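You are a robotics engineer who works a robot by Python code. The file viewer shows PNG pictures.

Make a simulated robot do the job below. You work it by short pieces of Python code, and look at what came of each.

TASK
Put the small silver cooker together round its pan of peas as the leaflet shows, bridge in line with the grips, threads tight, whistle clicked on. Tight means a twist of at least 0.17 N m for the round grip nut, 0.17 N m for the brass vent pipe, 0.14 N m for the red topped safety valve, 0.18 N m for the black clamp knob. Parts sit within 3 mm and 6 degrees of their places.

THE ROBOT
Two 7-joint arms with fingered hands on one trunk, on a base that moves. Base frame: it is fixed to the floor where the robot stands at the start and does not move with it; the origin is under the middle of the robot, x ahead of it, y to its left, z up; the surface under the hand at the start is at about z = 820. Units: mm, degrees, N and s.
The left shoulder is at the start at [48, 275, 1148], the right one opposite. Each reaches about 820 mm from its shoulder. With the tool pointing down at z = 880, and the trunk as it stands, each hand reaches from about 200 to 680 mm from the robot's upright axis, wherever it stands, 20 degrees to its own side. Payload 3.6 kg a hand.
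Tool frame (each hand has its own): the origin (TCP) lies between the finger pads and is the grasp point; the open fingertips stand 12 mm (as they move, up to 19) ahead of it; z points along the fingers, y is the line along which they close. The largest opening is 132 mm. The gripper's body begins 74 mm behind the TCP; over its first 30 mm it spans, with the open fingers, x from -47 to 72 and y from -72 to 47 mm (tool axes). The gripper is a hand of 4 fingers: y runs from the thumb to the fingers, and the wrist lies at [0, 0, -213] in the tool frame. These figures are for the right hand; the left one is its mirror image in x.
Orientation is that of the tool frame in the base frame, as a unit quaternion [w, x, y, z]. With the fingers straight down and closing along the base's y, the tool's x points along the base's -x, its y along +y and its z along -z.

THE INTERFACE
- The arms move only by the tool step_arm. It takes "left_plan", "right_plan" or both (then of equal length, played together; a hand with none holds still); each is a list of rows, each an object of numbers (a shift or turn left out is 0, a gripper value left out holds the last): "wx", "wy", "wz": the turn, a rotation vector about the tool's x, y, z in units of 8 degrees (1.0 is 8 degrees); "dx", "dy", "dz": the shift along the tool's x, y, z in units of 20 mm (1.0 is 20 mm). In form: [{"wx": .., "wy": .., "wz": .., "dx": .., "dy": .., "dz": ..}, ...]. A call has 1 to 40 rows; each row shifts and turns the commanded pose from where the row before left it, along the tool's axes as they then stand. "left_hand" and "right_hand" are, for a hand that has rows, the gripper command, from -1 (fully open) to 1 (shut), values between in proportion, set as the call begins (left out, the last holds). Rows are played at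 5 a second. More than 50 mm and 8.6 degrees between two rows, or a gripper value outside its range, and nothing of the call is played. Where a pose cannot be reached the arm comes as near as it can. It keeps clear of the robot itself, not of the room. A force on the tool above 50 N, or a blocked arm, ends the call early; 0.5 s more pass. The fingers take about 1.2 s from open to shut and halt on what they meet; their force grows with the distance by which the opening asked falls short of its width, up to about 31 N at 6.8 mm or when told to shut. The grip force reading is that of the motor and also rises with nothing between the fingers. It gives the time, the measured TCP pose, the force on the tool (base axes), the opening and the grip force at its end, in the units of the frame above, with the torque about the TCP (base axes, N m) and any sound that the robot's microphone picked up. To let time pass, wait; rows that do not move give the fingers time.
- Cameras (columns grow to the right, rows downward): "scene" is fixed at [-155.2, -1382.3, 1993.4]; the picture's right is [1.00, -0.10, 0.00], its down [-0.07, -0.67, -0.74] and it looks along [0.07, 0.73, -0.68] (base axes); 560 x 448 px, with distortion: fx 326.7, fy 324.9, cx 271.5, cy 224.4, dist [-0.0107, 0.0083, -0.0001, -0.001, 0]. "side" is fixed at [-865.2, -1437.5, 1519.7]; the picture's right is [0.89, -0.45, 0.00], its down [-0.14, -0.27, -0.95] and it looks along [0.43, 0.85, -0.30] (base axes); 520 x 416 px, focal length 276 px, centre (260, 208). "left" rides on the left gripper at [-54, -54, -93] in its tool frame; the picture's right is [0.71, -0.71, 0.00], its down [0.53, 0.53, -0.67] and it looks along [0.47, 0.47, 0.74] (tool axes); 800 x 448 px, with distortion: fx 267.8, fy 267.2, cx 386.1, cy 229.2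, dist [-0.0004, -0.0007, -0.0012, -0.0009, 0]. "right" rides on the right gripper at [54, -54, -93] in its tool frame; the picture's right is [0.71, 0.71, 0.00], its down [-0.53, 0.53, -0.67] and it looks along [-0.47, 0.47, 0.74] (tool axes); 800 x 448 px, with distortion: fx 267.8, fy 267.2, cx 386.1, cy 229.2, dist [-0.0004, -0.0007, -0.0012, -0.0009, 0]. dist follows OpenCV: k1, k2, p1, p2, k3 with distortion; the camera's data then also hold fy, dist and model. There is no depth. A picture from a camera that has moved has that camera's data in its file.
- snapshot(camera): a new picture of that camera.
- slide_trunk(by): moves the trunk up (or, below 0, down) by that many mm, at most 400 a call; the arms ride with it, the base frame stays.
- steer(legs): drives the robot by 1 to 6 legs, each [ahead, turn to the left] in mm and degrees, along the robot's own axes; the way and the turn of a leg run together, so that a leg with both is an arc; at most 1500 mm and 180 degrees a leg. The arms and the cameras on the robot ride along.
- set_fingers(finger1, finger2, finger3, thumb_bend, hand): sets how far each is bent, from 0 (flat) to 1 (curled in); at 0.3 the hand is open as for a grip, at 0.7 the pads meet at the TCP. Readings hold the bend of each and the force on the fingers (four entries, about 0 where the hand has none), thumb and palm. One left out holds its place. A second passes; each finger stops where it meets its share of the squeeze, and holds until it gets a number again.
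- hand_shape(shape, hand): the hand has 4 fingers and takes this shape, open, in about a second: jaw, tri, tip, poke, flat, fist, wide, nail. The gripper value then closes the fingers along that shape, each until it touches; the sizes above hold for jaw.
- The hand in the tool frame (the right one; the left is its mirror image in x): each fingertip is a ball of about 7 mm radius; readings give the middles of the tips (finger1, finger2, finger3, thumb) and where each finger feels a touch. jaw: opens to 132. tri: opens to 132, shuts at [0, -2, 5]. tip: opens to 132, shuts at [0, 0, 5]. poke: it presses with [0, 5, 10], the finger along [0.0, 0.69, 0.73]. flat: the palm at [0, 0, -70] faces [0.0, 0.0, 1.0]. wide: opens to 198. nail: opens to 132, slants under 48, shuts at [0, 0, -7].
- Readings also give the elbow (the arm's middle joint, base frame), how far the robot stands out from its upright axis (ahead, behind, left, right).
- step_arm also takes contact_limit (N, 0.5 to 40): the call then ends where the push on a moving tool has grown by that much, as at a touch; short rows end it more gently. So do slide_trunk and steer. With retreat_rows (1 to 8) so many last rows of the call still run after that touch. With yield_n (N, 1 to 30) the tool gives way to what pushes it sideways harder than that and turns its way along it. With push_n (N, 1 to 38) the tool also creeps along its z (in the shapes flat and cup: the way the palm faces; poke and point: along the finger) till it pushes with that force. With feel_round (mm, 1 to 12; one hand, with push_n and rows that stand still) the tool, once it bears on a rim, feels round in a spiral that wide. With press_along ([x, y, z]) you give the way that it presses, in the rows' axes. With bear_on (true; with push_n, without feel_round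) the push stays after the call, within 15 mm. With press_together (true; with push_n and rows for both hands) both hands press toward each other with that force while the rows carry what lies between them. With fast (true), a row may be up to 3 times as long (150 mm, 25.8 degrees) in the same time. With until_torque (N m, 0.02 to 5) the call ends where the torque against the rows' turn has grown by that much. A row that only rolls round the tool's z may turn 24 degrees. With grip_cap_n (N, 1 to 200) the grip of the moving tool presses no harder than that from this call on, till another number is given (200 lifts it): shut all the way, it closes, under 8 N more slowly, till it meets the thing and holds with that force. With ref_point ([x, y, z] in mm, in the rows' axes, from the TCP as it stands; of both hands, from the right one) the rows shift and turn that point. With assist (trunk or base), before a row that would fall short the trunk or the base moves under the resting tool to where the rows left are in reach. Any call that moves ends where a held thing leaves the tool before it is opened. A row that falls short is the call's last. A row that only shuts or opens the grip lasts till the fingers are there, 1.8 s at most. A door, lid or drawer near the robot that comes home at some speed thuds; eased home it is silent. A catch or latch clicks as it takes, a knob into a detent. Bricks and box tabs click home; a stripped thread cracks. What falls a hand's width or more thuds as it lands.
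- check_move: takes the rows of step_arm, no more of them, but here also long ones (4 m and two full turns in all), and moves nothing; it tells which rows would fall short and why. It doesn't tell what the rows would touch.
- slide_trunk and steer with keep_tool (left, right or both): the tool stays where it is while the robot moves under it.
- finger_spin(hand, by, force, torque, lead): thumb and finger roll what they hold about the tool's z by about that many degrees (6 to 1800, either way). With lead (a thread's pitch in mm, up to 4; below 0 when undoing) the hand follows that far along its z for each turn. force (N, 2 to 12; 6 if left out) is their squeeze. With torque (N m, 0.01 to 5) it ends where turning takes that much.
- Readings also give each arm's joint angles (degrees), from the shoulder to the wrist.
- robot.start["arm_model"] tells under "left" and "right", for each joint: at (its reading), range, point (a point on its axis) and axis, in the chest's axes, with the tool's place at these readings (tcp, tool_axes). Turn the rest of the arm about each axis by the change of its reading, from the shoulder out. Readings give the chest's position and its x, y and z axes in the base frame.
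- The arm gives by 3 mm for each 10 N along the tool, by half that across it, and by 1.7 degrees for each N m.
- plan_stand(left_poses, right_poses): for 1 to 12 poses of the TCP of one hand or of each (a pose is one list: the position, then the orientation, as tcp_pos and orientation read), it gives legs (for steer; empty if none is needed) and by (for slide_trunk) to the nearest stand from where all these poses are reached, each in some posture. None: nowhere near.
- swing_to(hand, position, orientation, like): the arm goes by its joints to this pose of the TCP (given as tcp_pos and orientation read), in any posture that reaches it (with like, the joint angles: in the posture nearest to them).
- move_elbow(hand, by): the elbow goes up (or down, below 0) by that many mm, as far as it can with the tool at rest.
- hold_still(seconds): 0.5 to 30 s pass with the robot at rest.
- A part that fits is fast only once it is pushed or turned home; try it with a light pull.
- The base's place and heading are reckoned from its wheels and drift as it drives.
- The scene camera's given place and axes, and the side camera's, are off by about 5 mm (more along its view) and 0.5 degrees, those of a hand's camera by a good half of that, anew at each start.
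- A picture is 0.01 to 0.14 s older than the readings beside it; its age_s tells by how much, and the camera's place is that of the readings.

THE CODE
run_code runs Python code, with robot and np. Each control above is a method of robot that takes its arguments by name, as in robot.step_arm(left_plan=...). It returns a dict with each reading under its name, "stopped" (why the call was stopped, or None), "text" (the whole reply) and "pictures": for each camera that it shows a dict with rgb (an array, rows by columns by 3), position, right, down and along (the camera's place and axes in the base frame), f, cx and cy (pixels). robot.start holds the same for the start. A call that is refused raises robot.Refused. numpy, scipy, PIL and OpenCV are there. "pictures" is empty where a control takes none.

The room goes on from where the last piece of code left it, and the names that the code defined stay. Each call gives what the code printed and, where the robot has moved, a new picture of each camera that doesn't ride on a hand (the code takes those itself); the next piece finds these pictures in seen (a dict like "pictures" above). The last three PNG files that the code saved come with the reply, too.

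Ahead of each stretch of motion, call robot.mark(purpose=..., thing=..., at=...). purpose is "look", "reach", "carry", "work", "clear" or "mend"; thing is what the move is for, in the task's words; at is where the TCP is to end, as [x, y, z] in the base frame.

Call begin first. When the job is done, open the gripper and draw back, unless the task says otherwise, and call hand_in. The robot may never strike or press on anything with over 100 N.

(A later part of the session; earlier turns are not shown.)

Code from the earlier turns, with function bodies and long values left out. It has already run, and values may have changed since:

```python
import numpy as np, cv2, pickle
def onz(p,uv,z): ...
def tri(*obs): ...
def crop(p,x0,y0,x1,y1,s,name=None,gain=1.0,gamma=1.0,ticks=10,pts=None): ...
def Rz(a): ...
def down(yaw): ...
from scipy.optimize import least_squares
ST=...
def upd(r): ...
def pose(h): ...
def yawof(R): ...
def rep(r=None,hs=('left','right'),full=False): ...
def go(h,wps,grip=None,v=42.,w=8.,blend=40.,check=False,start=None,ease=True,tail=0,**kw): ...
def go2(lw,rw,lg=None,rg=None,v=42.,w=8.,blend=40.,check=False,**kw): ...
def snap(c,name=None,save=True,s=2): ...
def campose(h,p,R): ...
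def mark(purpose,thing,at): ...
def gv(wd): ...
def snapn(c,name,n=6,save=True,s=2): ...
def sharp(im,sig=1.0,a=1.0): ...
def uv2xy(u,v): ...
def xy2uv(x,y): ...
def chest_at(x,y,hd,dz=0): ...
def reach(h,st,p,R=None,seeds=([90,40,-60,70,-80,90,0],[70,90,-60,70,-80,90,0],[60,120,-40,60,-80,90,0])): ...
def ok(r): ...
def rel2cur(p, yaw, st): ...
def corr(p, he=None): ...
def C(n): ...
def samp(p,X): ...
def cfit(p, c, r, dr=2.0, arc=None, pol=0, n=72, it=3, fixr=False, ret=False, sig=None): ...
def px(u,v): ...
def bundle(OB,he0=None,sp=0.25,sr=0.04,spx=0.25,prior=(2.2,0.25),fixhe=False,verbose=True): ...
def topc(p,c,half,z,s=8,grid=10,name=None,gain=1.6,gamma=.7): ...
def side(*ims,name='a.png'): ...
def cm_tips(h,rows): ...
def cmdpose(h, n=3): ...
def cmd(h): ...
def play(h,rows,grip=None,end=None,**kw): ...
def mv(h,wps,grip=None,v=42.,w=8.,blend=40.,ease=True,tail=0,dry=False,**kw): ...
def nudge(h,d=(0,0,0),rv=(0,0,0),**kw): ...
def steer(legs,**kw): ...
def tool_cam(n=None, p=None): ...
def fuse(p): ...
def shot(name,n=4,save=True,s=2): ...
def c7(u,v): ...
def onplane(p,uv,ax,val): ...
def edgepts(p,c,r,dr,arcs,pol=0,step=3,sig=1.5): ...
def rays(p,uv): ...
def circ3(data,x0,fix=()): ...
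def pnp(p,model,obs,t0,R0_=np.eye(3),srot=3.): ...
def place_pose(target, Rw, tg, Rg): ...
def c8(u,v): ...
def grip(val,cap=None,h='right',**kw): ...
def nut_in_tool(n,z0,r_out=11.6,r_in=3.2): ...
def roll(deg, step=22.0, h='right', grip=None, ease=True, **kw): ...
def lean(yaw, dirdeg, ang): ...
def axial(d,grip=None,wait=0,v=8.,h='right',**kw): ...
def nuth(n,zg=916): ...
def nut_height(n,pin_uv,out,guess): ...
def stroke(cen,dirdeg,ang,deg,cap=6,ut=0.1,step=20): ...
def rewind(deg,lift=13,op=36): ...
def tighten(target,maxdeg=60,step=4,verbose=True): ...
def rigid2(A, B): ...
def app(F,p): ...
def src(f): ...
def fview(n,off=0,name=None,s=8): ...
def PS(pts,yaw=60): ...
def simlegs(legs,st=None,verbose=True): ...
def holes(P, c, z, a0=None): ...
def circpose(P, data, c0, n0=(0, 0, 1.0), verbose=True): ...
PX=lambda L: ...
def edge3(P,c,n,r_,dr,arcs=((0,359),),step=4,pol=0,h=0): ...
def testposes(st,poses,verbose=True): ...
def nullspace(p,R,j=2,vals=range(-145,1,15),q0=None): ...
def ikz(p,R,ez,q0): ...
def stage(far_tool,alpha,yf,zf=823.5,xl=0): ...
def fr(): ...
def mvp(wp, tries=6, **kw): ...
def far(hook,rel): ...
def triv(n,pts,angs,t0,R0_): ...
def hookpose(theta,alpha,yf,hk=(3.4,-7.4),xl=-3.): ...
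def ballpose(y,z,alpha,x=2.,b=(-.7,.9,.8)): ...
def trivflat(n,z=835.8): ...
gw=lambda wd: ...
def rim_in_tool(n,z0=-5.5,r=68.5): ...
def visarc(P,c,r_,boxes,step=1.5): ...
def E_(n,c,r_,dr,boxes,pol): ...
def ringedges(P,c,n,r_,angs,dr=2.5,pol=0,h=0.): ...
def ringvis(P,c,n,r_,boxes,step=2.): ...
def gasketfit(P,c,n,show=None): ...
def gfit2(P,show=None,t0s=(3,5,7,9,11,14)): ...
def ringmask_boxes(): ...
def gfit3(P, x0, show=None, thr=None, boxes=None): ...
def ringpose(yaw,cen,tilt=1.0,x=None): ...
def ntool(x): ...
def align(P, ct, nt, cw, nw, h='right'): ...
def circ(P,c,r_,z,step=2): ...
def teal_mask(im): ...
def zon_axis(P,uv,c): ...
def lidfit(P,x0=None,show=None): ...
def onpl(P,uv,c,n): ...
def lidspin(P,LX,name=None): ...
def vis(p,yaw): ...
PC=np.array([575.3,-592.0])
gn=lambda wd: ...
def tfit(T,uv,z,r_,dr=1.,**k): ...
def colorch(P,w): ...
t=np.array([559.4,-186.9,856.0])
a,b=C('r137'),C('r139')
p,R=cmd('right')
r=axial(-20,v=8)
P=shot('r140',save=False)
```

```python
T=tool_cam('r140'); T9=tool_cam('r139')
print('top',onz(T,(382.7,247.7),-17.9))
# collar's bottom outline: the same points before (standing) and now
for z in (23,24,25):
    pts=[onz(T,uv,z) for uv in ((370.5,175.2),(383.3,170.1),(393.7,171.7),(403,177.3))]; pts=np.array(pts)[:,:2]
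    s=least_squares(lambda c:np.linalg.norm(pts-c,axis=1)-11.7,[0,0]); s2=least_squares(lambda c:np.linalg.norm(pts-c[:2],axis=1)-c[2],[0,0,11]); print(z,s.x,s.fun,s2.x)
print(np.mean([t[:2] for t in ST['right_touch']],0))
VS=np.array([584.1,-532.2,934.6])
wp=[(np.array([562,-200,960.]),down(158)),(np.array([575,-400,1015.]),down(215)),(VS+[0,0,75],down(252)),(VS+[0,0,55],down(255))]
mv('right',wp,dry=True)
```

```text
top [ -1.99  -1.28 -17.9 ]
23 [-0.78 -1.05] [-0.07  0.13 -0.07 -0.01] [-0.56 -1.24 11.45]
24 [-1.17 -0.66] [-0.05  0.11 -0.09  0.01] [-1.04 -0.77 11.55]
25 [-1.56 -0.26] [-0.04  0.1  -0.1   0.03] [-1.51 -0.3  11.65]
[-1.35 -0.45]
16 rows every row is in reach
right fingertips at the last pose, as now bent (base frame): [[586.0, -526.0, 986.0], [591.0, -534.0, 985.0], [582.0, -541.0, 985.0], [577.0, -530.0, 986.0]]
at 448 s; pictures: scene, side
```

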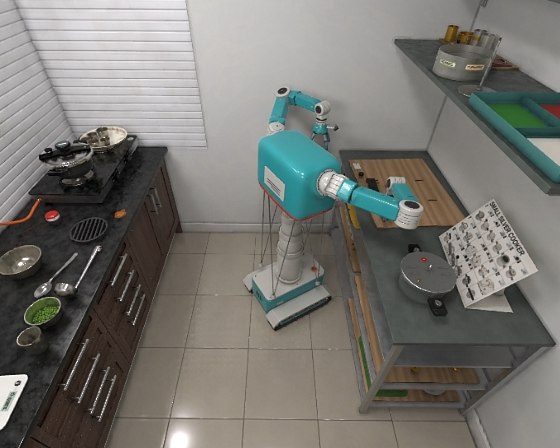

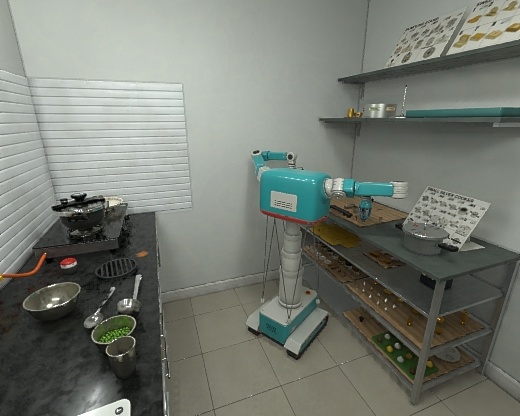

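```python
PX_=np.array([-1.15,-0.65,24.]); Rp=down(253)
wp=[(np.array([562,-200,960.]),down(158)),(np.array([575,-400,1015.]),down(215)),(VS+[0,0,58]-Rp@PX_,Rp),(VS+[0,0,40]-Rp@PX_,Rp)]
r=mv('right',wp,w=8.4); rep(r,'right'); fr()
P=shot('r141'); crop(P,340,120,440,260,8,name='a.png',gain=1.4,pts=np.vstack([circ(P,VS,11.65,936.3,15),circ(P,VS,3.2,943.3,20)]))
```

```text
-> off target by [-1.16 -0.51 -0.7 ] [-0.16  0.02  0.01]
stopped: None t 451.8
right p [ 583.9 -531.8  997.9] yaw -107.0 z [-0.0, -0.003, -1.0] F [0.8, 0.6, -0.6] T [-0.03, 0.0, 0.0] w 5.7 g 16.3 jaw ff [12.9, 13.6, 17.2, 0.0, 16.7, 0.0] q [57.2, 131.3, -77.7, 97.0, -61.2, 74.6, -162.0]
   right_touch : [[2.5, -1.7, 3.7], [-1.8, 3.7, 5.1], [-4.6, -0.8, 3.4], [-1.7, -4.8, 3.7]]
   right joints allow a turn about the tool's z of : [360.0, -10.0]
   tips [[6.2, -0.2, 4.2], [-0.5, 5.9, 5.5], [-8.5, 0.1, 4.4], [0.1, -7.7, 3.6]] [0.71, 0.7, 0.69, 0.68] 
   touch [[2.5, -1.7, 3.7], [-1.8, 3.7, 5.1], [-4.6, -0.8, 3.4], [-1.7, -4.8, 3.7]]
at 452 s; pictures: scene, side, r141.png, a.png
```

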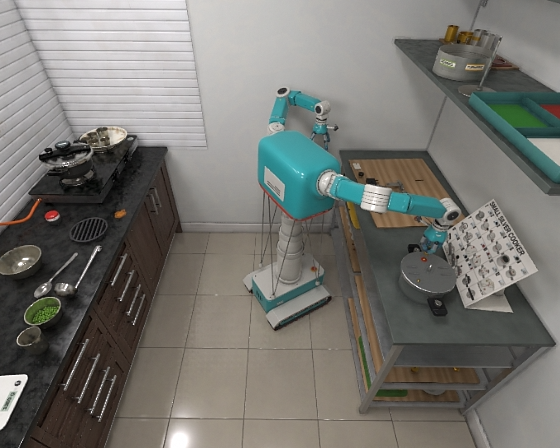

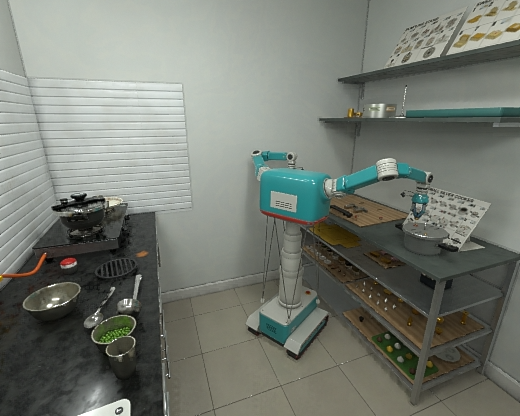

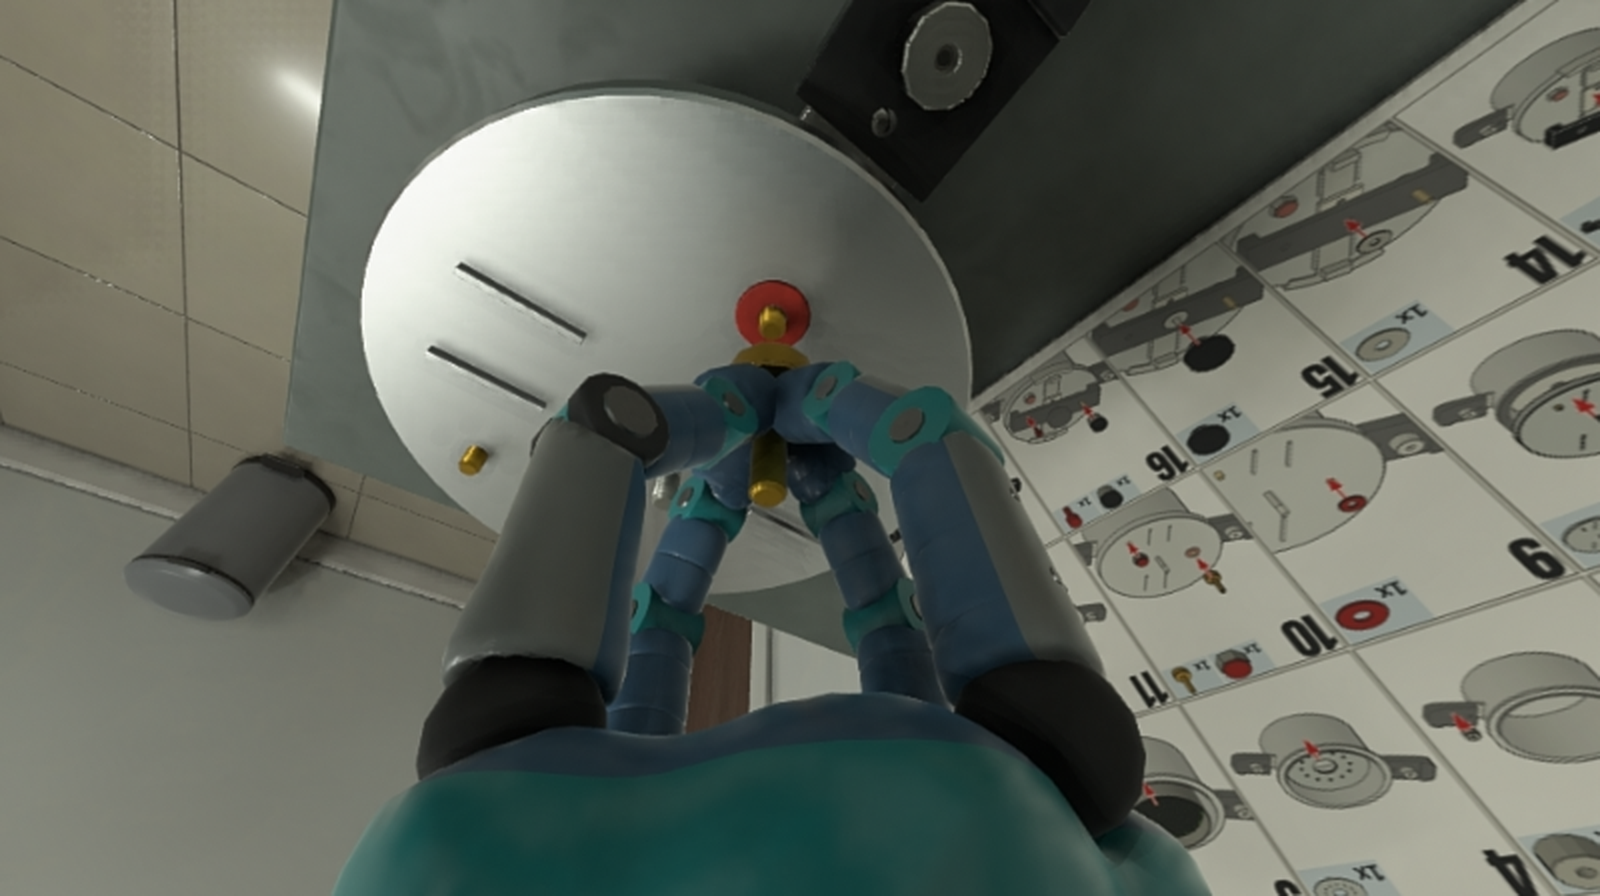

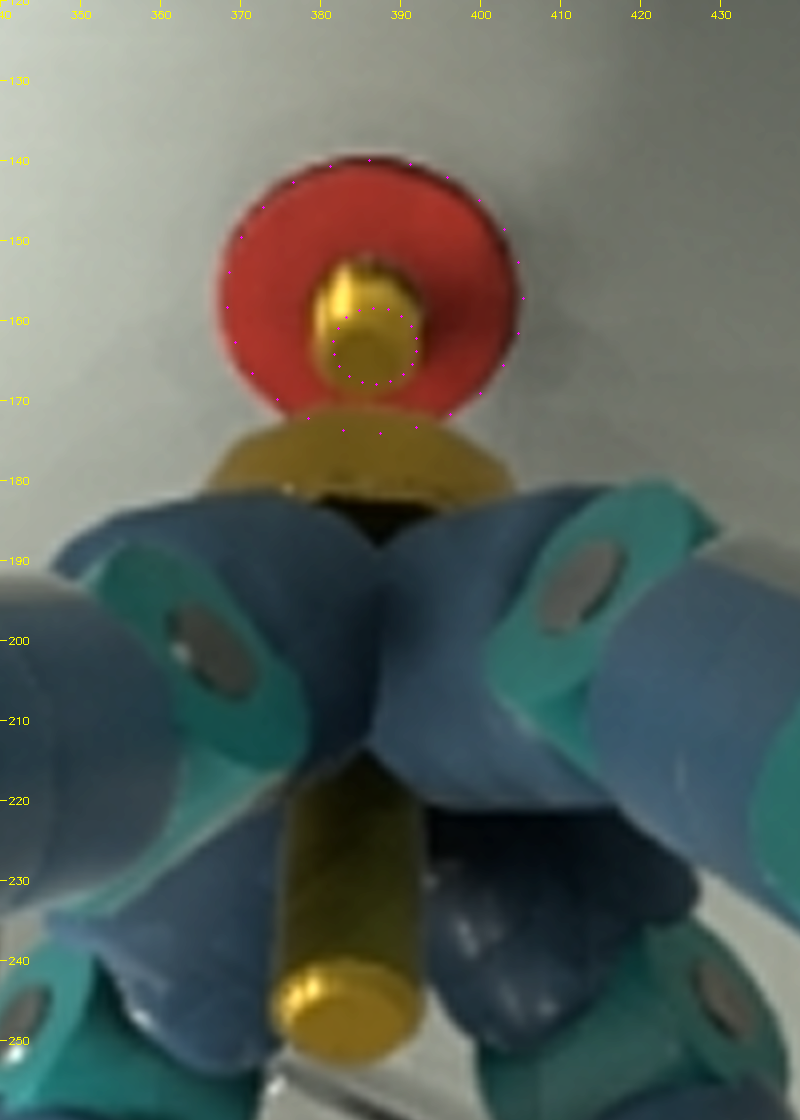

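```python
P=C('r141')
for z in (933.6,934.6,935.6):
    a=visarc(P,np.r_[PC,z],107.15,[(350,230,440,480),(900,200,990,395),(710,570,830,600),(400,80,900,200)]); f=cfit(P,np.r_[574.9,-591.9,z],107.15,dr=2.5,arc=a,pol=-1)
    print(z,f['c'],round(f['r'],2),onz(P,(385.8,164.7),z+8.7),onz(P,(385.8,157.3),z+1.7),'valve stub',onz(P,px(470,465),z+8.7))
T=tool_cam('r141'); pts=np.array([onz(T,uv,24) for uv in ((370,175.8),(378,171.8),(385,170.6),(394,172.3),(402,178))])[:,:2]
s=least_squares(lambda c:np.linalg.norm(pts-c,axis=1)-11.55,[0,0]); print(s.x,s.fun,onz(T,(383.4,247.8),-17.9))
PX_=np.r_[s.x,24]; p,R=P['tp']; print('foot',p+R@PX_,cmd('right')[0]-p)
```

```text
933.6 [ 575.01 -592.03  933.6 ] 107.93 [ 584.24 -533.85  942.3 ] [ 583.57 -532.65  935.3 ] valve stub [ 509.42 -638.38  942.3 ]
934.6 [ 575.88 -592.59  934.6 ] 107.7 [ 583.99 -533.37  943.3 ] [ 583.34 -532.19  936.3 ] valve stub [ 509.67 -637.2   943.3 ]
935.6 [ 575.71 -591.77  935.6 ] 107.03 [ 583.74 -532.88  944.3 ] [ 583.1  -531.74  937.3 ] valve stub [ 509.93 -636.01  944.3 ]
[-1.51 -0.76] [-0.07 -0.05  0.11  0.08 -0.13] [ -1.83  -1.03 -17.9 ]
foot [ 582.98 -532.12  973.6 ] [ 0.88 -0.45  1.01]
at 452 s; pictures: none, as the robot has not moved
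```

```python
p,R=cmd('right'); d=np.array([0.6,-0.6,0])
r=mv('right',[(p+d+[0,0,-26],R)],v=10); rep(r,'right')
r=mv('right',[(p+d+[0,0,-37],R)],v=2,ease=False,contact_limit=3); rep(r,'right'); fr()
P=shot('r142',save=False); crop(P,340,120,440,260,8,name='a.png',gain=1.4,pts=np.vstack([circ(P,[583.2,-532],11.65,937,15)])); print(P['tp'][0]+P['tp'][1]@PX_)
```

```text
-> off target by [ 1.44  0.49 -0.8 ] [0.   0.   0.01]
stopped: None t 453.1
right p [ 587.1 -531.4  971.8] yaw -107.0 z [0.0, 0.0, -1.0] F [-0.2, 0.1, -0.4] T [-0.03, 0.0, -0.02] w 5.8 g 15.9 jaw ff [12.4, 13.0, 16.9, 0.1, 16.1, 0.0] q [56.1, 129.7, -80.7, 97.7, -61.6, 70.0, -161.9]
   right_touch : [[2.2, -1.4, 4.1], [-1.0, 1.9, 5.5], [-5.1, -1.0, 3.5], [-1.0, -5.7, 4.2]]
   right joints allow a turn about the tool's z of : [360.0, -10.0]
   -> off target by [-0.16 -0.51  2.7 ] [-0.16  0.02  0.01]
stopped: stopped in row 6 (right hand): the force on the tool changed by as much as was asked; the commanded pose now lies on the row's line, as far along as the tool got t 454.7
right p [ 585.5 -532.4  964.3] yaw -107.0 z [-0.0, -0.003, -1.0] F [-1.0, -0.9, 1.5] T [-0.03, -0.02, -0.01] w 6.0 g 15.7 jaw ff [11.8, 12.9, 17.5, 0.0, 16.0, 0.1] q [55.8, 129.4, -81.5, 98.0, -61.8, 68.7, -161.8]
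   right_touch : [[1.5, -0.7, 4.1], [-0.4, 3.0, 4.6], [-4.9, -1.7, 3.5], [-0.7, -5.3, 4.2]]
   right joints allow a turn about the tool's z of : [360.0, -10.0]
   stopped in row 6 (right hand) : the force on the tool changed by as much as was asked; the commanded pose now lies on the row's line, as far along as the tool got
   tips [[6.2, -0.2, 4.2], [-0.2, 6.3, 5.0], [-8.5, 0.1, 4.4], [0.1, -7.7, 3.6]] [0.71, 0.7, 0.69, 0.68] 
   touch [[1.5, -0.7, 4.1], [-0.4, 3.0, 4.6], [-4.9, -1.7, 3.5], [-0.7, -5.3, 4.2]]
[ 584.36 -533.4   940.23]
at 455 s; pictures: scene, side, a.png
```

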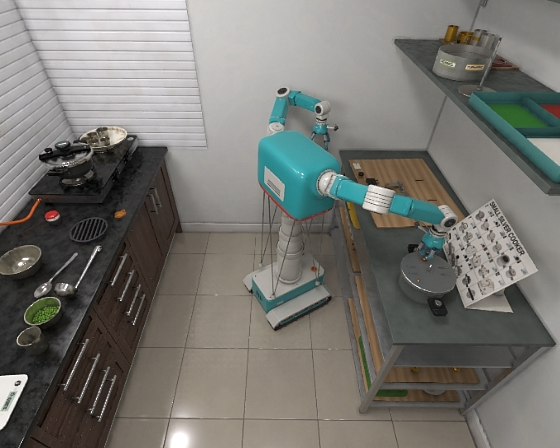

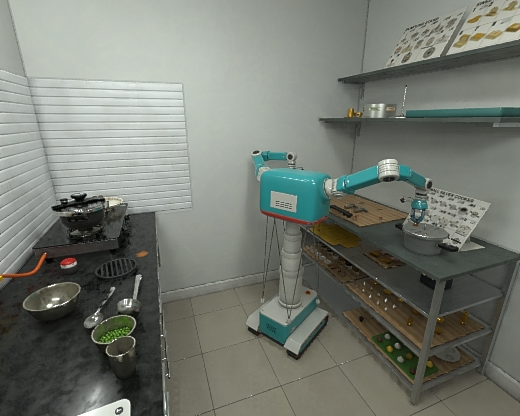

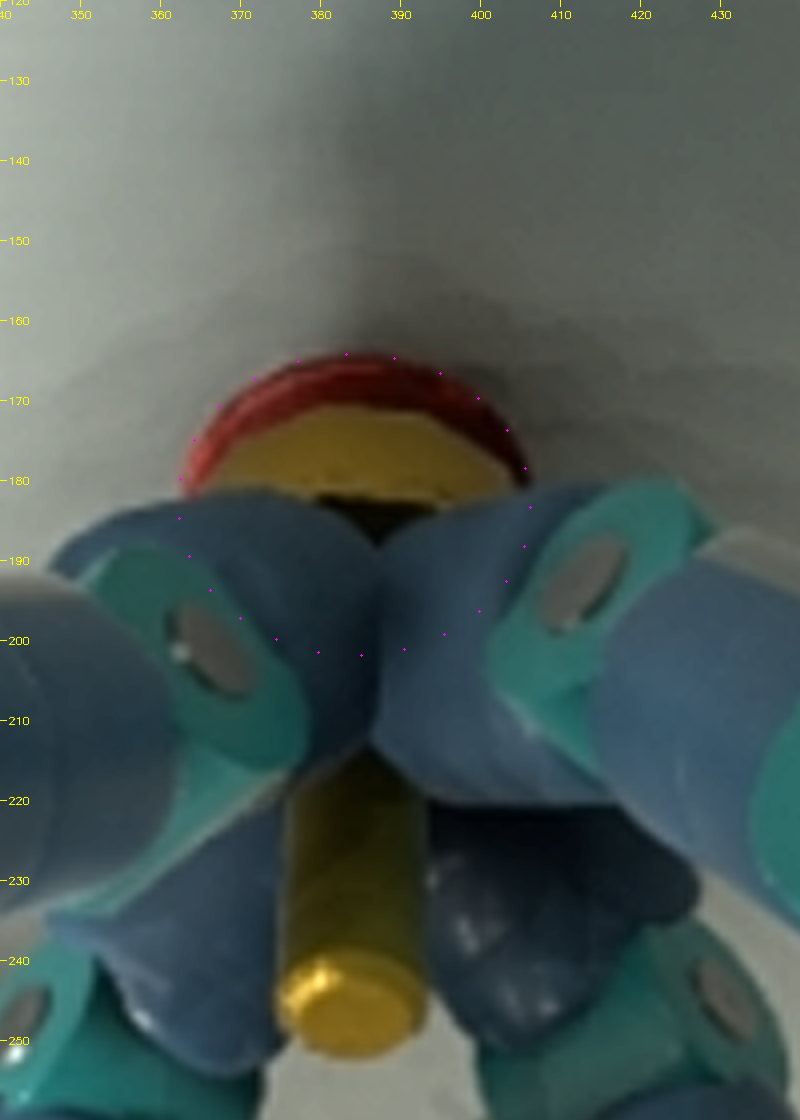

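```python
def roll2(deg,ref,step=20.,h='right',**kw):
    n=int(np.ceil(abs(deg)/step+1)); k=np.ones(n); k[0]=k[-1]=.5
    rows=[dict(wz=float(deg*x/k.sum()/8)) for x in k]; p,R=cmd(h); ref=np.array(ref,float)
    R2=R@Rz(deg); p2=p+R@ref-R2@ref
    return play(h,rows,None,(p2,R2),ref_point=[float(x) for x in ref],**kw)
mark('work','brass vent pipe',[584,-533,962])
print(robot.check_move(right_plan=[dict(wz=20/8.)]*16)['text'][:200])
r=nudge('right',(-0.4,0.2,0)) if False else None
r=roll2(320,[-1.5,-0.8,0],push_n=2.5,until_torque=0.1,grip_cap_n=12); rep(r,'right'); fr(); print(cmd('right')[0])
P=shot('r143',save=False); crop(P,340,120,440,260,8,name='a.png',gain=1.4); print(P['tp'][0]+P['tp'][1]@PX_)
```

```text
every row is in reach
right fingertips at the last pose, as now bent (base frame): [[584.0, -526.0, 961.0], [592.0, -529.0, 960.0], [589.0, -540.0, 961.0], [579.0, -535.0, 961.0]]
stopped: None t 458.6
right p [ 585.4 -530.4  964.6] yaw -66.9 z [-0.004, -0.002, -1.0] F [2.2, -0.7, 0.6] T [-0.01, -0.02, 0.03] w 6.6 g 12.1 jaw ff [7.5, 9.0, 14.1, 0.1, 11.6, 0.0] q [-7.1, 142.0, -51.6, 96.4, -19.7, 49.1, 132.1]
   right_touch : [[4.0, -0.7, 5.6], [-1.0, 3.1, 5.4], [-4.7, -1.1, 4.0], [-1.4, -5.0, 3.5]]
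   right joints allow a turn about the tool's z of : [50.0, -330.0]
   tips [[6.9, -0.5, 4.8], [-0.2, 6.3, 5.0], [-8.5, 0.1, 4.4], [-0.5, -9.0, 3.7]] [0.7, 0.7, 0.69, 0.67] 
   touch [[4.0, -0.7, 5.6], [-1.0, 3.1, 5.4], [-4.7, -1.1, 4.0], [-1.4, -5.0, 3.5]]
[ 584.88 -531.04  963.83]
[ 585.12 -532.18  939.61]
at 459 s; pictures: scene, side, a.png
```

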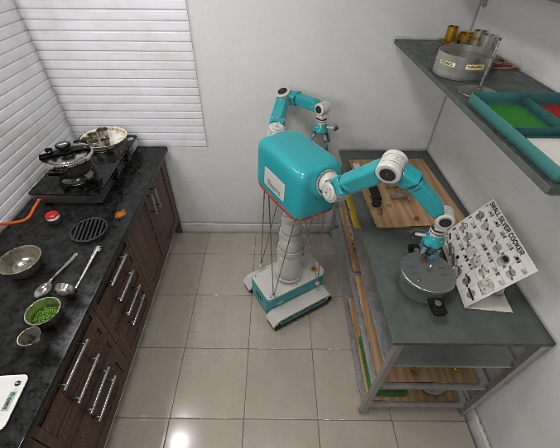

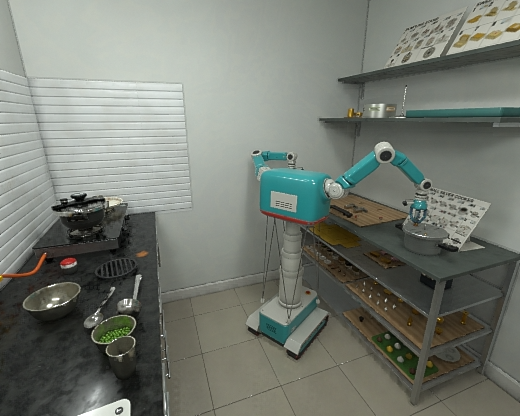

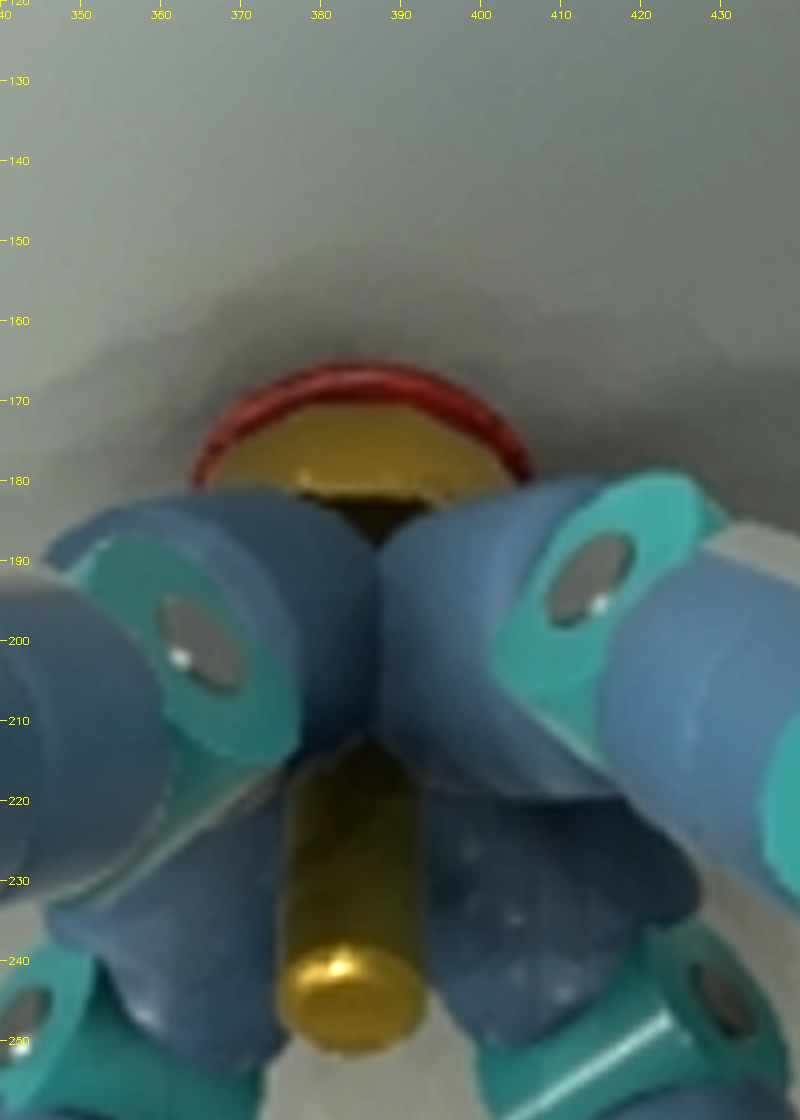

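```python
def rewind2(deg,cen,op,wait=2,step=23.):
    # open, move to cen, and wind back, in one call
    p,R=cmd('right'); d=R.T@(np.array(cen,float)-p)
    n=int(np.ceil(deg/step+1)); k=np.ones(n); k[0]=k[-1]=.5
    rows=[dict(dx=0.)]*(wait-1)+[dict(dx=float(d[0]/20),dy=float(d[1]/20),dz=float(d[2]/20))]+[dict(wz=float(-deg*x/k.sum()/8)) for x in k]
    assert ok(robot.check_move(right_plan=rows)),'not in reach'
    r=play('right',rows,gv(op),(np.array(cen,float),R@Rz(-deg))); rep(r,'right'); return r
r=rewind2(300,[584.6,-532.6,964.5],22)
P=shot('r144',save=False); crop(P,340,140,440,270,8,name='a.png',gain=1.4)
T=tool_cam('r144')
```

```text
stopped: None t 463.3
right p [ 585.4 -532.4  965.5] yaw -127.0 z [0.0, 0.0, -1.0] F [-0.2, -0.6, -0.3] T [-0.03, -0.03, -0.03] w 21.9 g 0.0 jaw ff [0.0, 0.1, 0.0, 0.0, 0.0, 0.0] q [49.8, 130.0, -77.9, 98.1, -59.1, 66.6, -143.1]
   right joints allow a turn about the tool's z of : [350.0, -30.0]
at 463 s; pictures: scene, side, a.png
```

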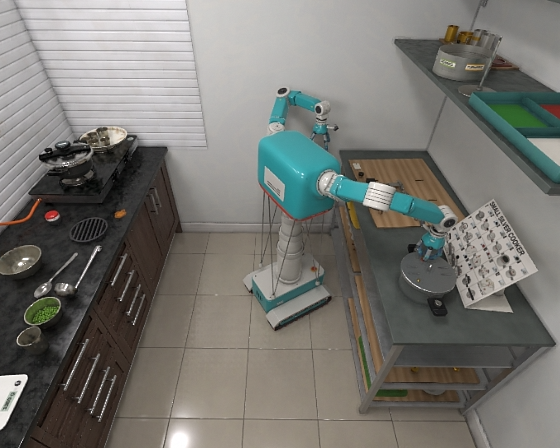

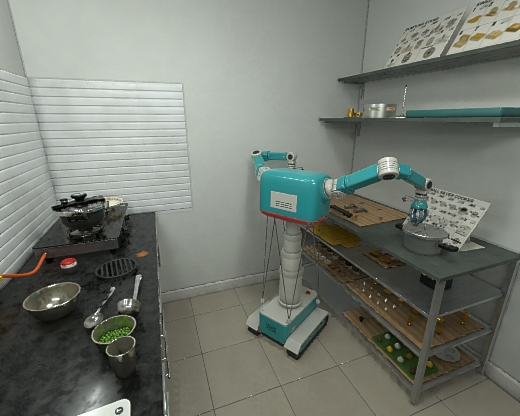

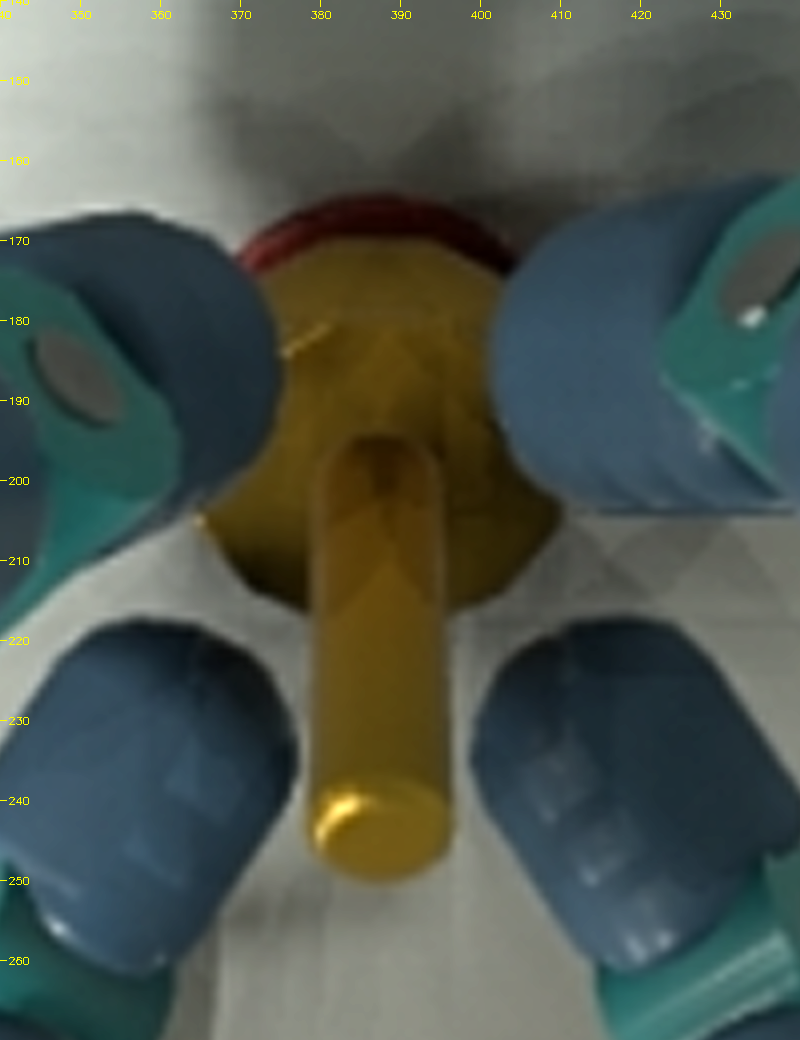

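```python
def rundown(cen,op,cap,ut,deg=300,n=3,dz=-0.8,first_rewind=False):
    cen=np.array(cen,float)
    for k in range(n):
        if k or first_rewind: rewind2(deg,cen,op)
        grip(1,cap); y0=yawof(pose('right')[1])
        r=roll(deg,step=21,until_torque=ut); rep(r,'right'); print('   turned',round((y0-yawof(pose('right')[1]))%360,1))
        if r['stopped']: return r
        cen[2]+=dz
    return r
r=rundown([584.6,-532.6,964.0],22,12,0.09,n=2)
P=shot('r145',save=False); crop(P,340,140,440,270,8,name='a.png',gain=1.4)
```

```text
stopped: None t 464.6
right p [ 584.  -531.6  963.8] yaw -127.0 z [-0.001, -0.003, -1.0] F [-0.3, 1.7, -0.4] T [0.02, -0.05, 0.02] w 3.1 g 8.4 jaw ff [8.5, 8.6, 8.5, 0.0, 8.3, 0.0] q [49.7, 130.0, -78.0, 98.2, -59.1, 66.5, -143.1]
   left_mean force : [0.14, 0.17, -0.18]
   right_mean force : [-0.18, 0.49, 0.35]
   right_touch : [[2.7, 1.3, 4.8], [-1.8, 4.8, 5.2], [-5.0, 2.3, 5.2], [-0.8, -2.6, 5.6]]
   right joints allow a turn about the tool's z of : [350.0, -30.0]
   tips [[6.9, -0.2, 5.4], [-0.2, 9.1, 4.7], [-8.3, 0.2, 5.4], [-0.1, -7.7, 4.7]]
stopped: None t 468.4
right p [ 584.2 -532.1  963.3] yaw -66.9 z [0.001, 0.002, -1.0] F [-0.3, 1.1, 0.2] T [0.0, 0.0, 0.07] w 3.6 g 8.6 jaw ff [8.4, 7.3, 7.2, 0.0, 7.2, 0.0] q [-3.7, 140.7, -52.8, 96.5, -23.0, 49.7, 134.1]
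   right_touch : [[3.5, 0.1, 5.3], [-0.2, 4.2, 4.5], [-4.3, 0.5, 5.1], [0.2, -2.8, 5.0]]
   right joints allow a turn about the tool's z of : [50.0, -330.0]
   turned 299.9
stopped: None t 473.1
right p [ 584.6 -532.6  962.6] yaw -126.9 z [-0.0, -0.004, -1.0] F [-0.4, 0.8, 0.0] T [0.01, 0.0, -0.03] w 21.9 g 0.0 jaw ff [0.0, 0.0, 0.1, 0.0, 0.0, 0.0] q [49.0, 129.9, -77.7, 98.1, -59.0, 66.2, -143.3]
   right joints allow a turn about the tool's z of : [350.0, -30.0]
stopped: None t 475.3
right p [ 585.  -532.2  962.5] yaw -127.2 z [-0.002, -0.001, -1.0] F [0.4, -0.7, -0.1] T [-0.03, -0.01, -0.04] w 3.5 g 12.2 jaw ff [10.9, 11.1, 11.2, 0.0, 10.3, 0.0] q [48.9, 129.9, -77.6, 98.2, -59.0, 66.3, -143.0]
   left_mean force : [0.2, 0.09, 0.15]
   right_mean force : [0.46, -0.28, 0.12]
   right_touch : [[3.6, 0.5, 4.3], [0.4, 4.2, 4.8], [-3.3, 0.2, 4.3], [0.0, -4.1, 4.2]]
   right joints allow a turn about the tool's z of : [350.0, -30.0]
   tips [[7.9, 0.7, 4.7], [-0.4, 8.0, 5.0], [-7.8, 0.8, 4.3], [-0.4, -7.3, 4.8]]
stopped: None t 479.0
right p [ 585.4 -532.6  962.2] yaw -67.0 z [0.001, 0.002, -1.0] F [0.7, 0.0, 0.1] T [-0.01, 0.0, 0.05] w 3.5 g 12.1 jaw ff [10.6, 11.8, 10.6, 0.0, 10.8, 0.1] q [-2.4, 140.0, -52.9, 96.4, -24.7, 50.1, 135.6]
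   right_touch : [[3.7, 0.2, 4.3], [0.1, 3.9, 4.7], [-3.9, -0.4, 4.7], [0.1, -4.0, 4.6]]
   right joints allow a turn about the tool's z of : [50.0, -330.0]
   turned 299.8
at 479 s; pictures: scene, side, a.png
```

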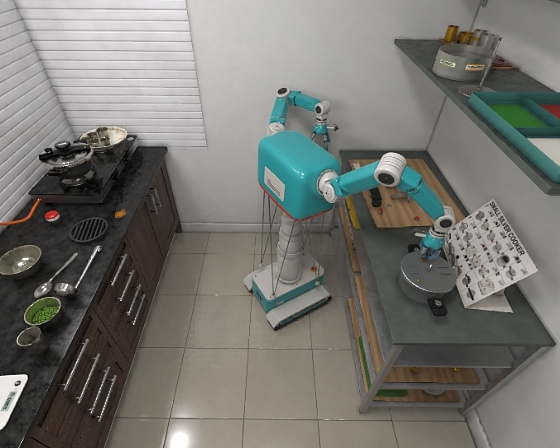

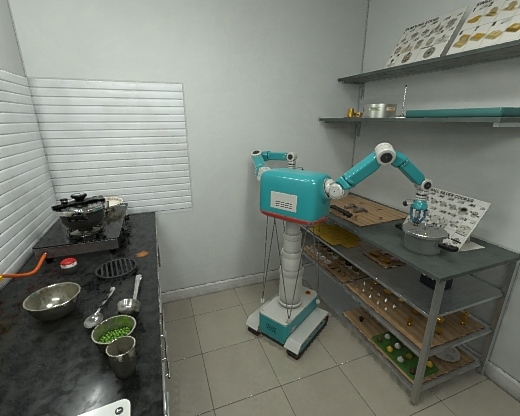

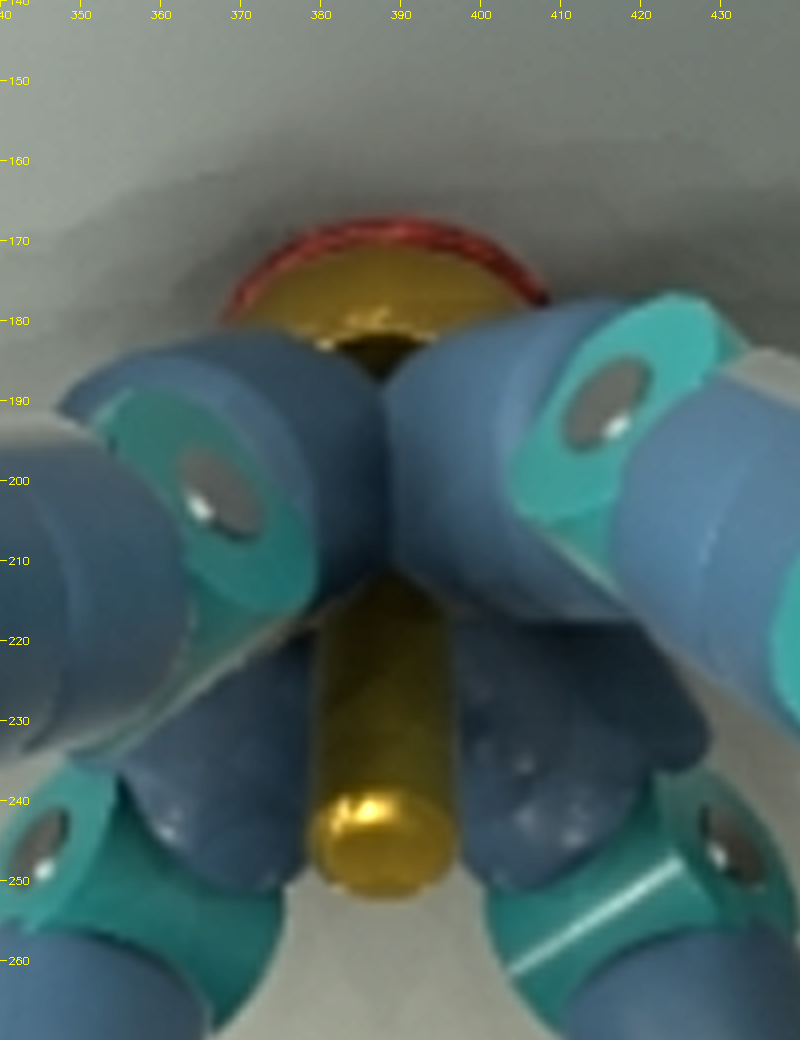

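```python
r=rundown([584.8,-532.5,962.3],22,26,0.09,n=1,first_rewind=True)
P=shot('r146',save=False); crop(P,340,140,440,270,8,name='a.png',gain=1.4)
```

```text
stopped: None t 484.2
right p [ 585.8 -532.8  963.4] yaw -126.9 z [0.002, -0.004, -1.0] F [-0.1, 0.6, -0.5] T [-0.01, 0.0, -0.01] w 21.9 g 0.0 jaw ff [0.0, 0.1, 0.1, 0.0, 0.0, 0.0] q [51.3, 129.8, -79.2, 98.3, -60.0, 66.7, -142.7]
   right joints allow a turn about the tool's z of : [350.0, -30.0]
stopped: None t 486.1
right p [ 584.2 -533.4  962. ] yaw -126.9 z [0.004, -0.003, -1.0] F [-0.1, 0.9, 1.2] T [-0.02, -0.03, -0.02] w 4.6 g 18.1 jaw ff [17.2, 16.5, 16.7, 0.0, 15.9, 0.1] q [51.3, 129.8, -79.2, 98.3, -60.0, 66.5, -142.7]
   left_mean force : [-0.14, -0.12, 0.03]
   right_mean force : [0.16, 0.16, 0.07]
   right_touch : [[3.7, -0.6, 4.5], [0.4, 4.3, 5.0], [-3.3, 0.0, 4.2], [0.2, -4.5, 4.6]]
   right joints allow a turn about the tool's z of : [350.0, -30.0]
   tips [[7.5, 0.1, 4.8], [0.7, 8.0, 5.4], [-7.3, -0.6, 3.9], [0.3, -6.9, 3.6]]
stopped: stopped in row 14 (right hand): the torque grew by the amount asked; the commanded pose is now the measured one t 489.4
right p [ 584.1 -533.4  961.6] yaw -9.2 z [-0.004, 0.002, -1.0] F [0.3, -0.8, 0.7] T [-0.06, 0.04, 0.01] w 4.9 g 23.4 jaw ff [23.8, 21.2, 19.7, 0.1, 22.9, 0.0] q [11.6, 135.3, -57.7, 97.0, -38.0, 54.3, 86.9]
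   right_touch : [[5.6, 0.3, 4.8], [0.5, 3.0, 3.4], [-2.6, 0.1, 3.9], [0.1, -4.2, 4.4]]
   right joints allow a turn about the tool's z of : [110.0, -270.0]
   stopped in row 14 (right hand) : the torque grew by the amount asked; the commanded pose is now the measured one
   turned 242.3
at 489 s; pictures: scene, side, a.png
```

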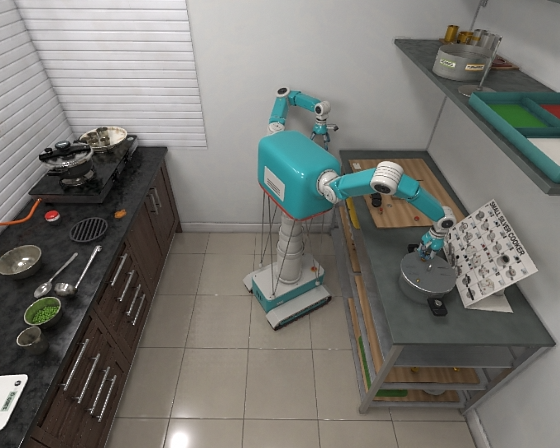

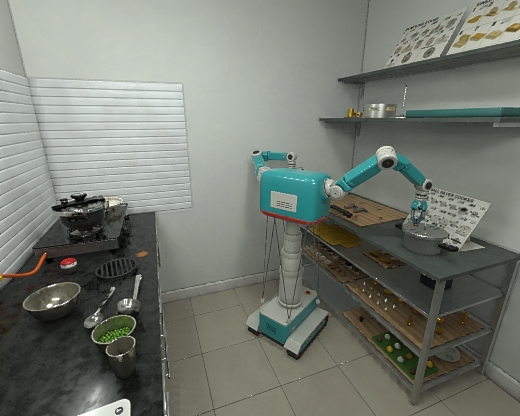

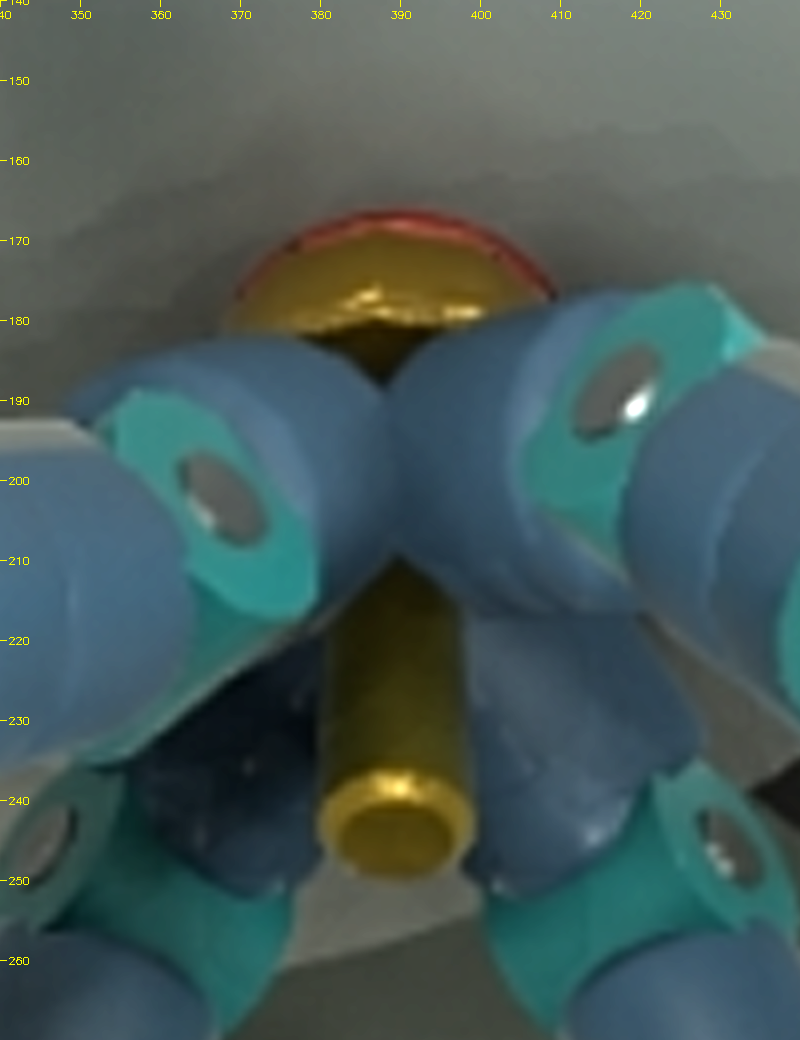

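```python
r=upd(robot.step_arm(right_plan=[dict(dx=0.)],grip_cap_n=31)); 
log=tighten(0.235,maxdeg=32,step=4)
P=shot('r147')
```

```text
4 yaw -13.1 twist 0.060 T [0.0, 0.05, 0.06] F [0.9, -0.3, -0.1] ff [25.3, 20.3, 19.5, 0.0, 24.7, 0.1] None {}
8 yaw -17.4 twist 0.090 T [0.0, 0.04, 0.09] F [1.4, 1.0, -0.2] ff [31.0, 24.4, 25.2, 0.1, 33.4, 0.0] None {}
12 yaw -21.2 twist 0.130 T [-0.02, 0.04, 0.13] F [0.2, 0.0, 0.8] ff [30.7, 23.8, 25.3, 0.0, 34.1, 0.0] None {}
16 yaw -25.3 twist 0.180 T [0.02, 0.06, 0.18] F [2.7, -1.5, 0.5] ff [31.3, 24.3, 25.2, 0.1, 34.4, 0.0] None {}
20 yaw -28.8 twist 0.200 T [-0.01, 0.03, 0.2] F [2.2, -1.4, 1.0] ff [32.7, 25.7, 23.4, 0.0, 34.8, 0.0] None {}
24 yaw -33.5 twist 0.140 T [0.01, 0.0, 0.14] F [2.0, -2.7, 0.2] ff [30.1, 28.0, 26.2, 0.0, 30.6, 0.0] None {}
28 yaw -37.1 twist 0.170 T [-0.05, 0.0, 0.17] F [1.4, -2.5, -0.1] ff [29.7, 28.5, 27.1, 0.0, 30.5, 0.0] None {}
32 yaw -41.2 twist 0.230 T [0.0, -0.01, 0.23] F [1.3, -1.0, 0.0] ff [30.1, 28.7, 27.7, 0.1, 29.6, 0.1] None {}
at 496 s; pictures: scene, side, r147.png
```

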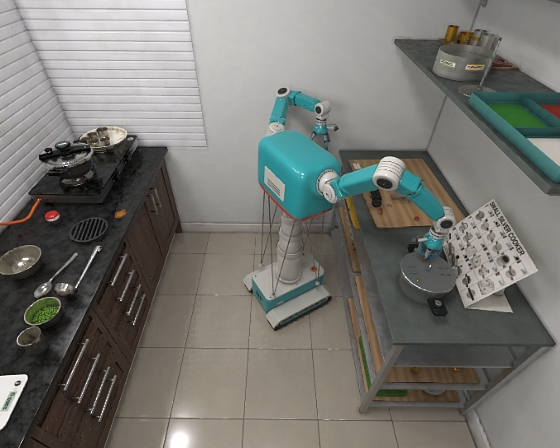

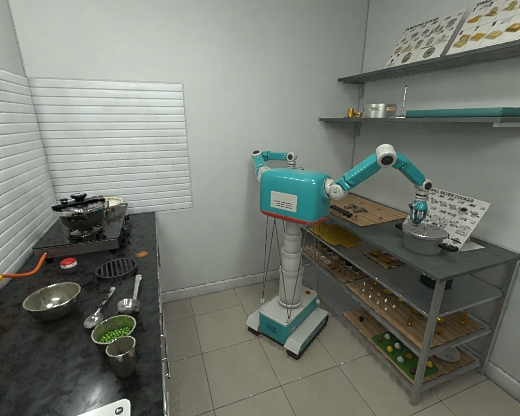

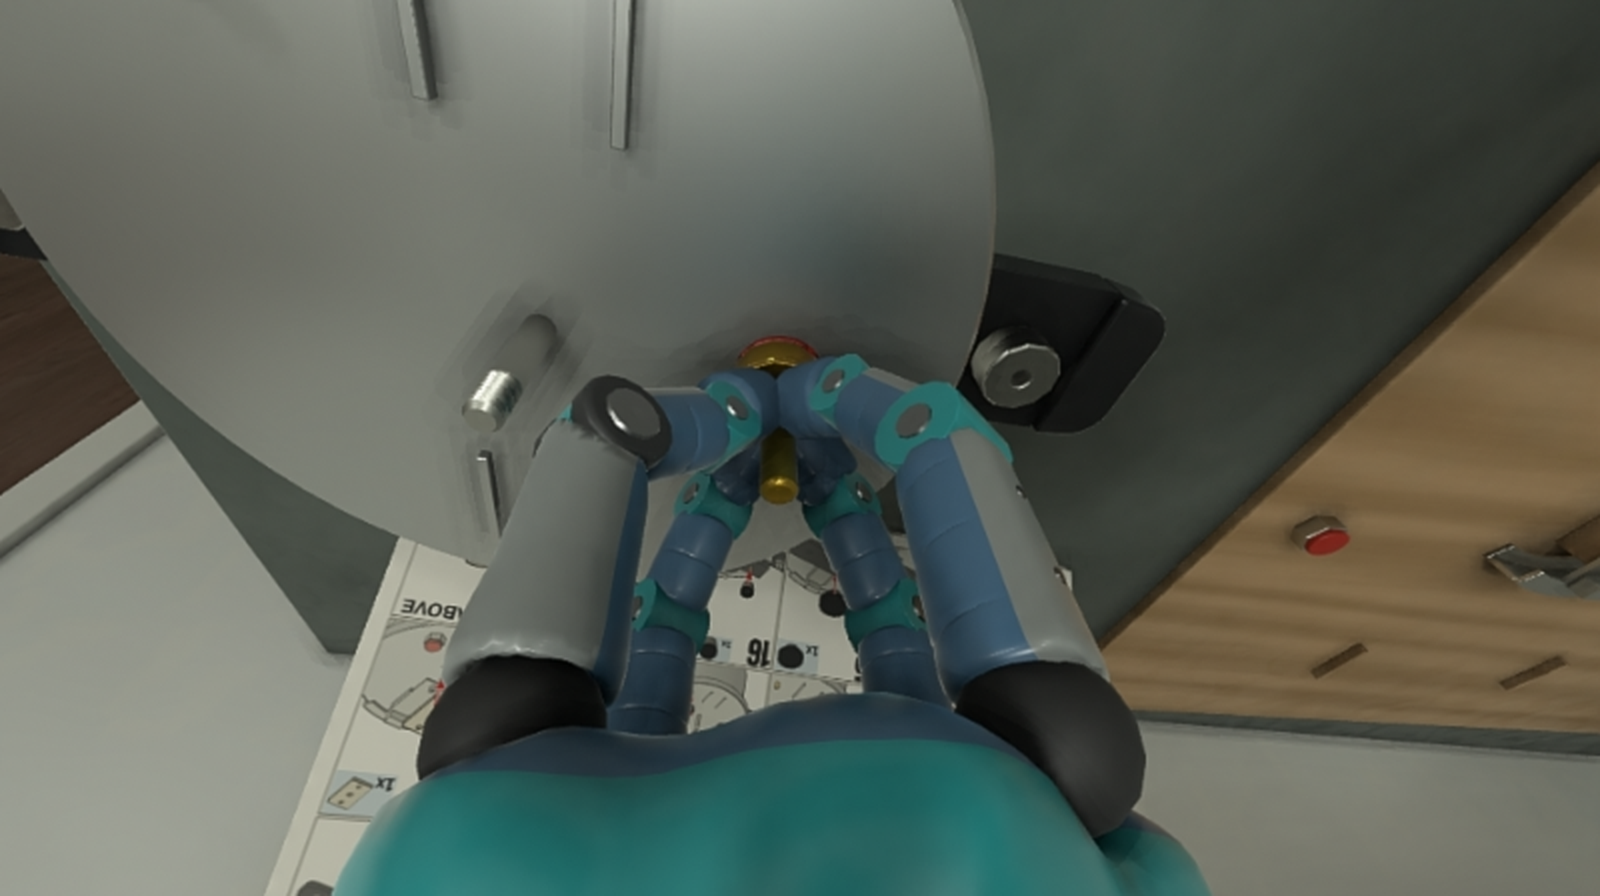

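```python
side(crop(C('r146'),360,160,420,195,14,gain=1.6),crop(C('r147'),360,160,420,195,14,gain=1.6),name='a.png')
s=robot.snapshot(camera='side'); print([k for k in s.keys() if k!='pictures'])
def twist(n=10):
    out=[]
    for i in range(n):
        s=robot.snapshot(camera='side')
        if 'right_torque' in s: out.append(s['right_torque'])
    return np.array(out),s.get('time_s')
tq,t=twist(); print(tq[:,2] if len(tq) else None,t)
```

```text
['stopped', 'text', 'taken']
None None
at 496 s; pictures: a.png
```

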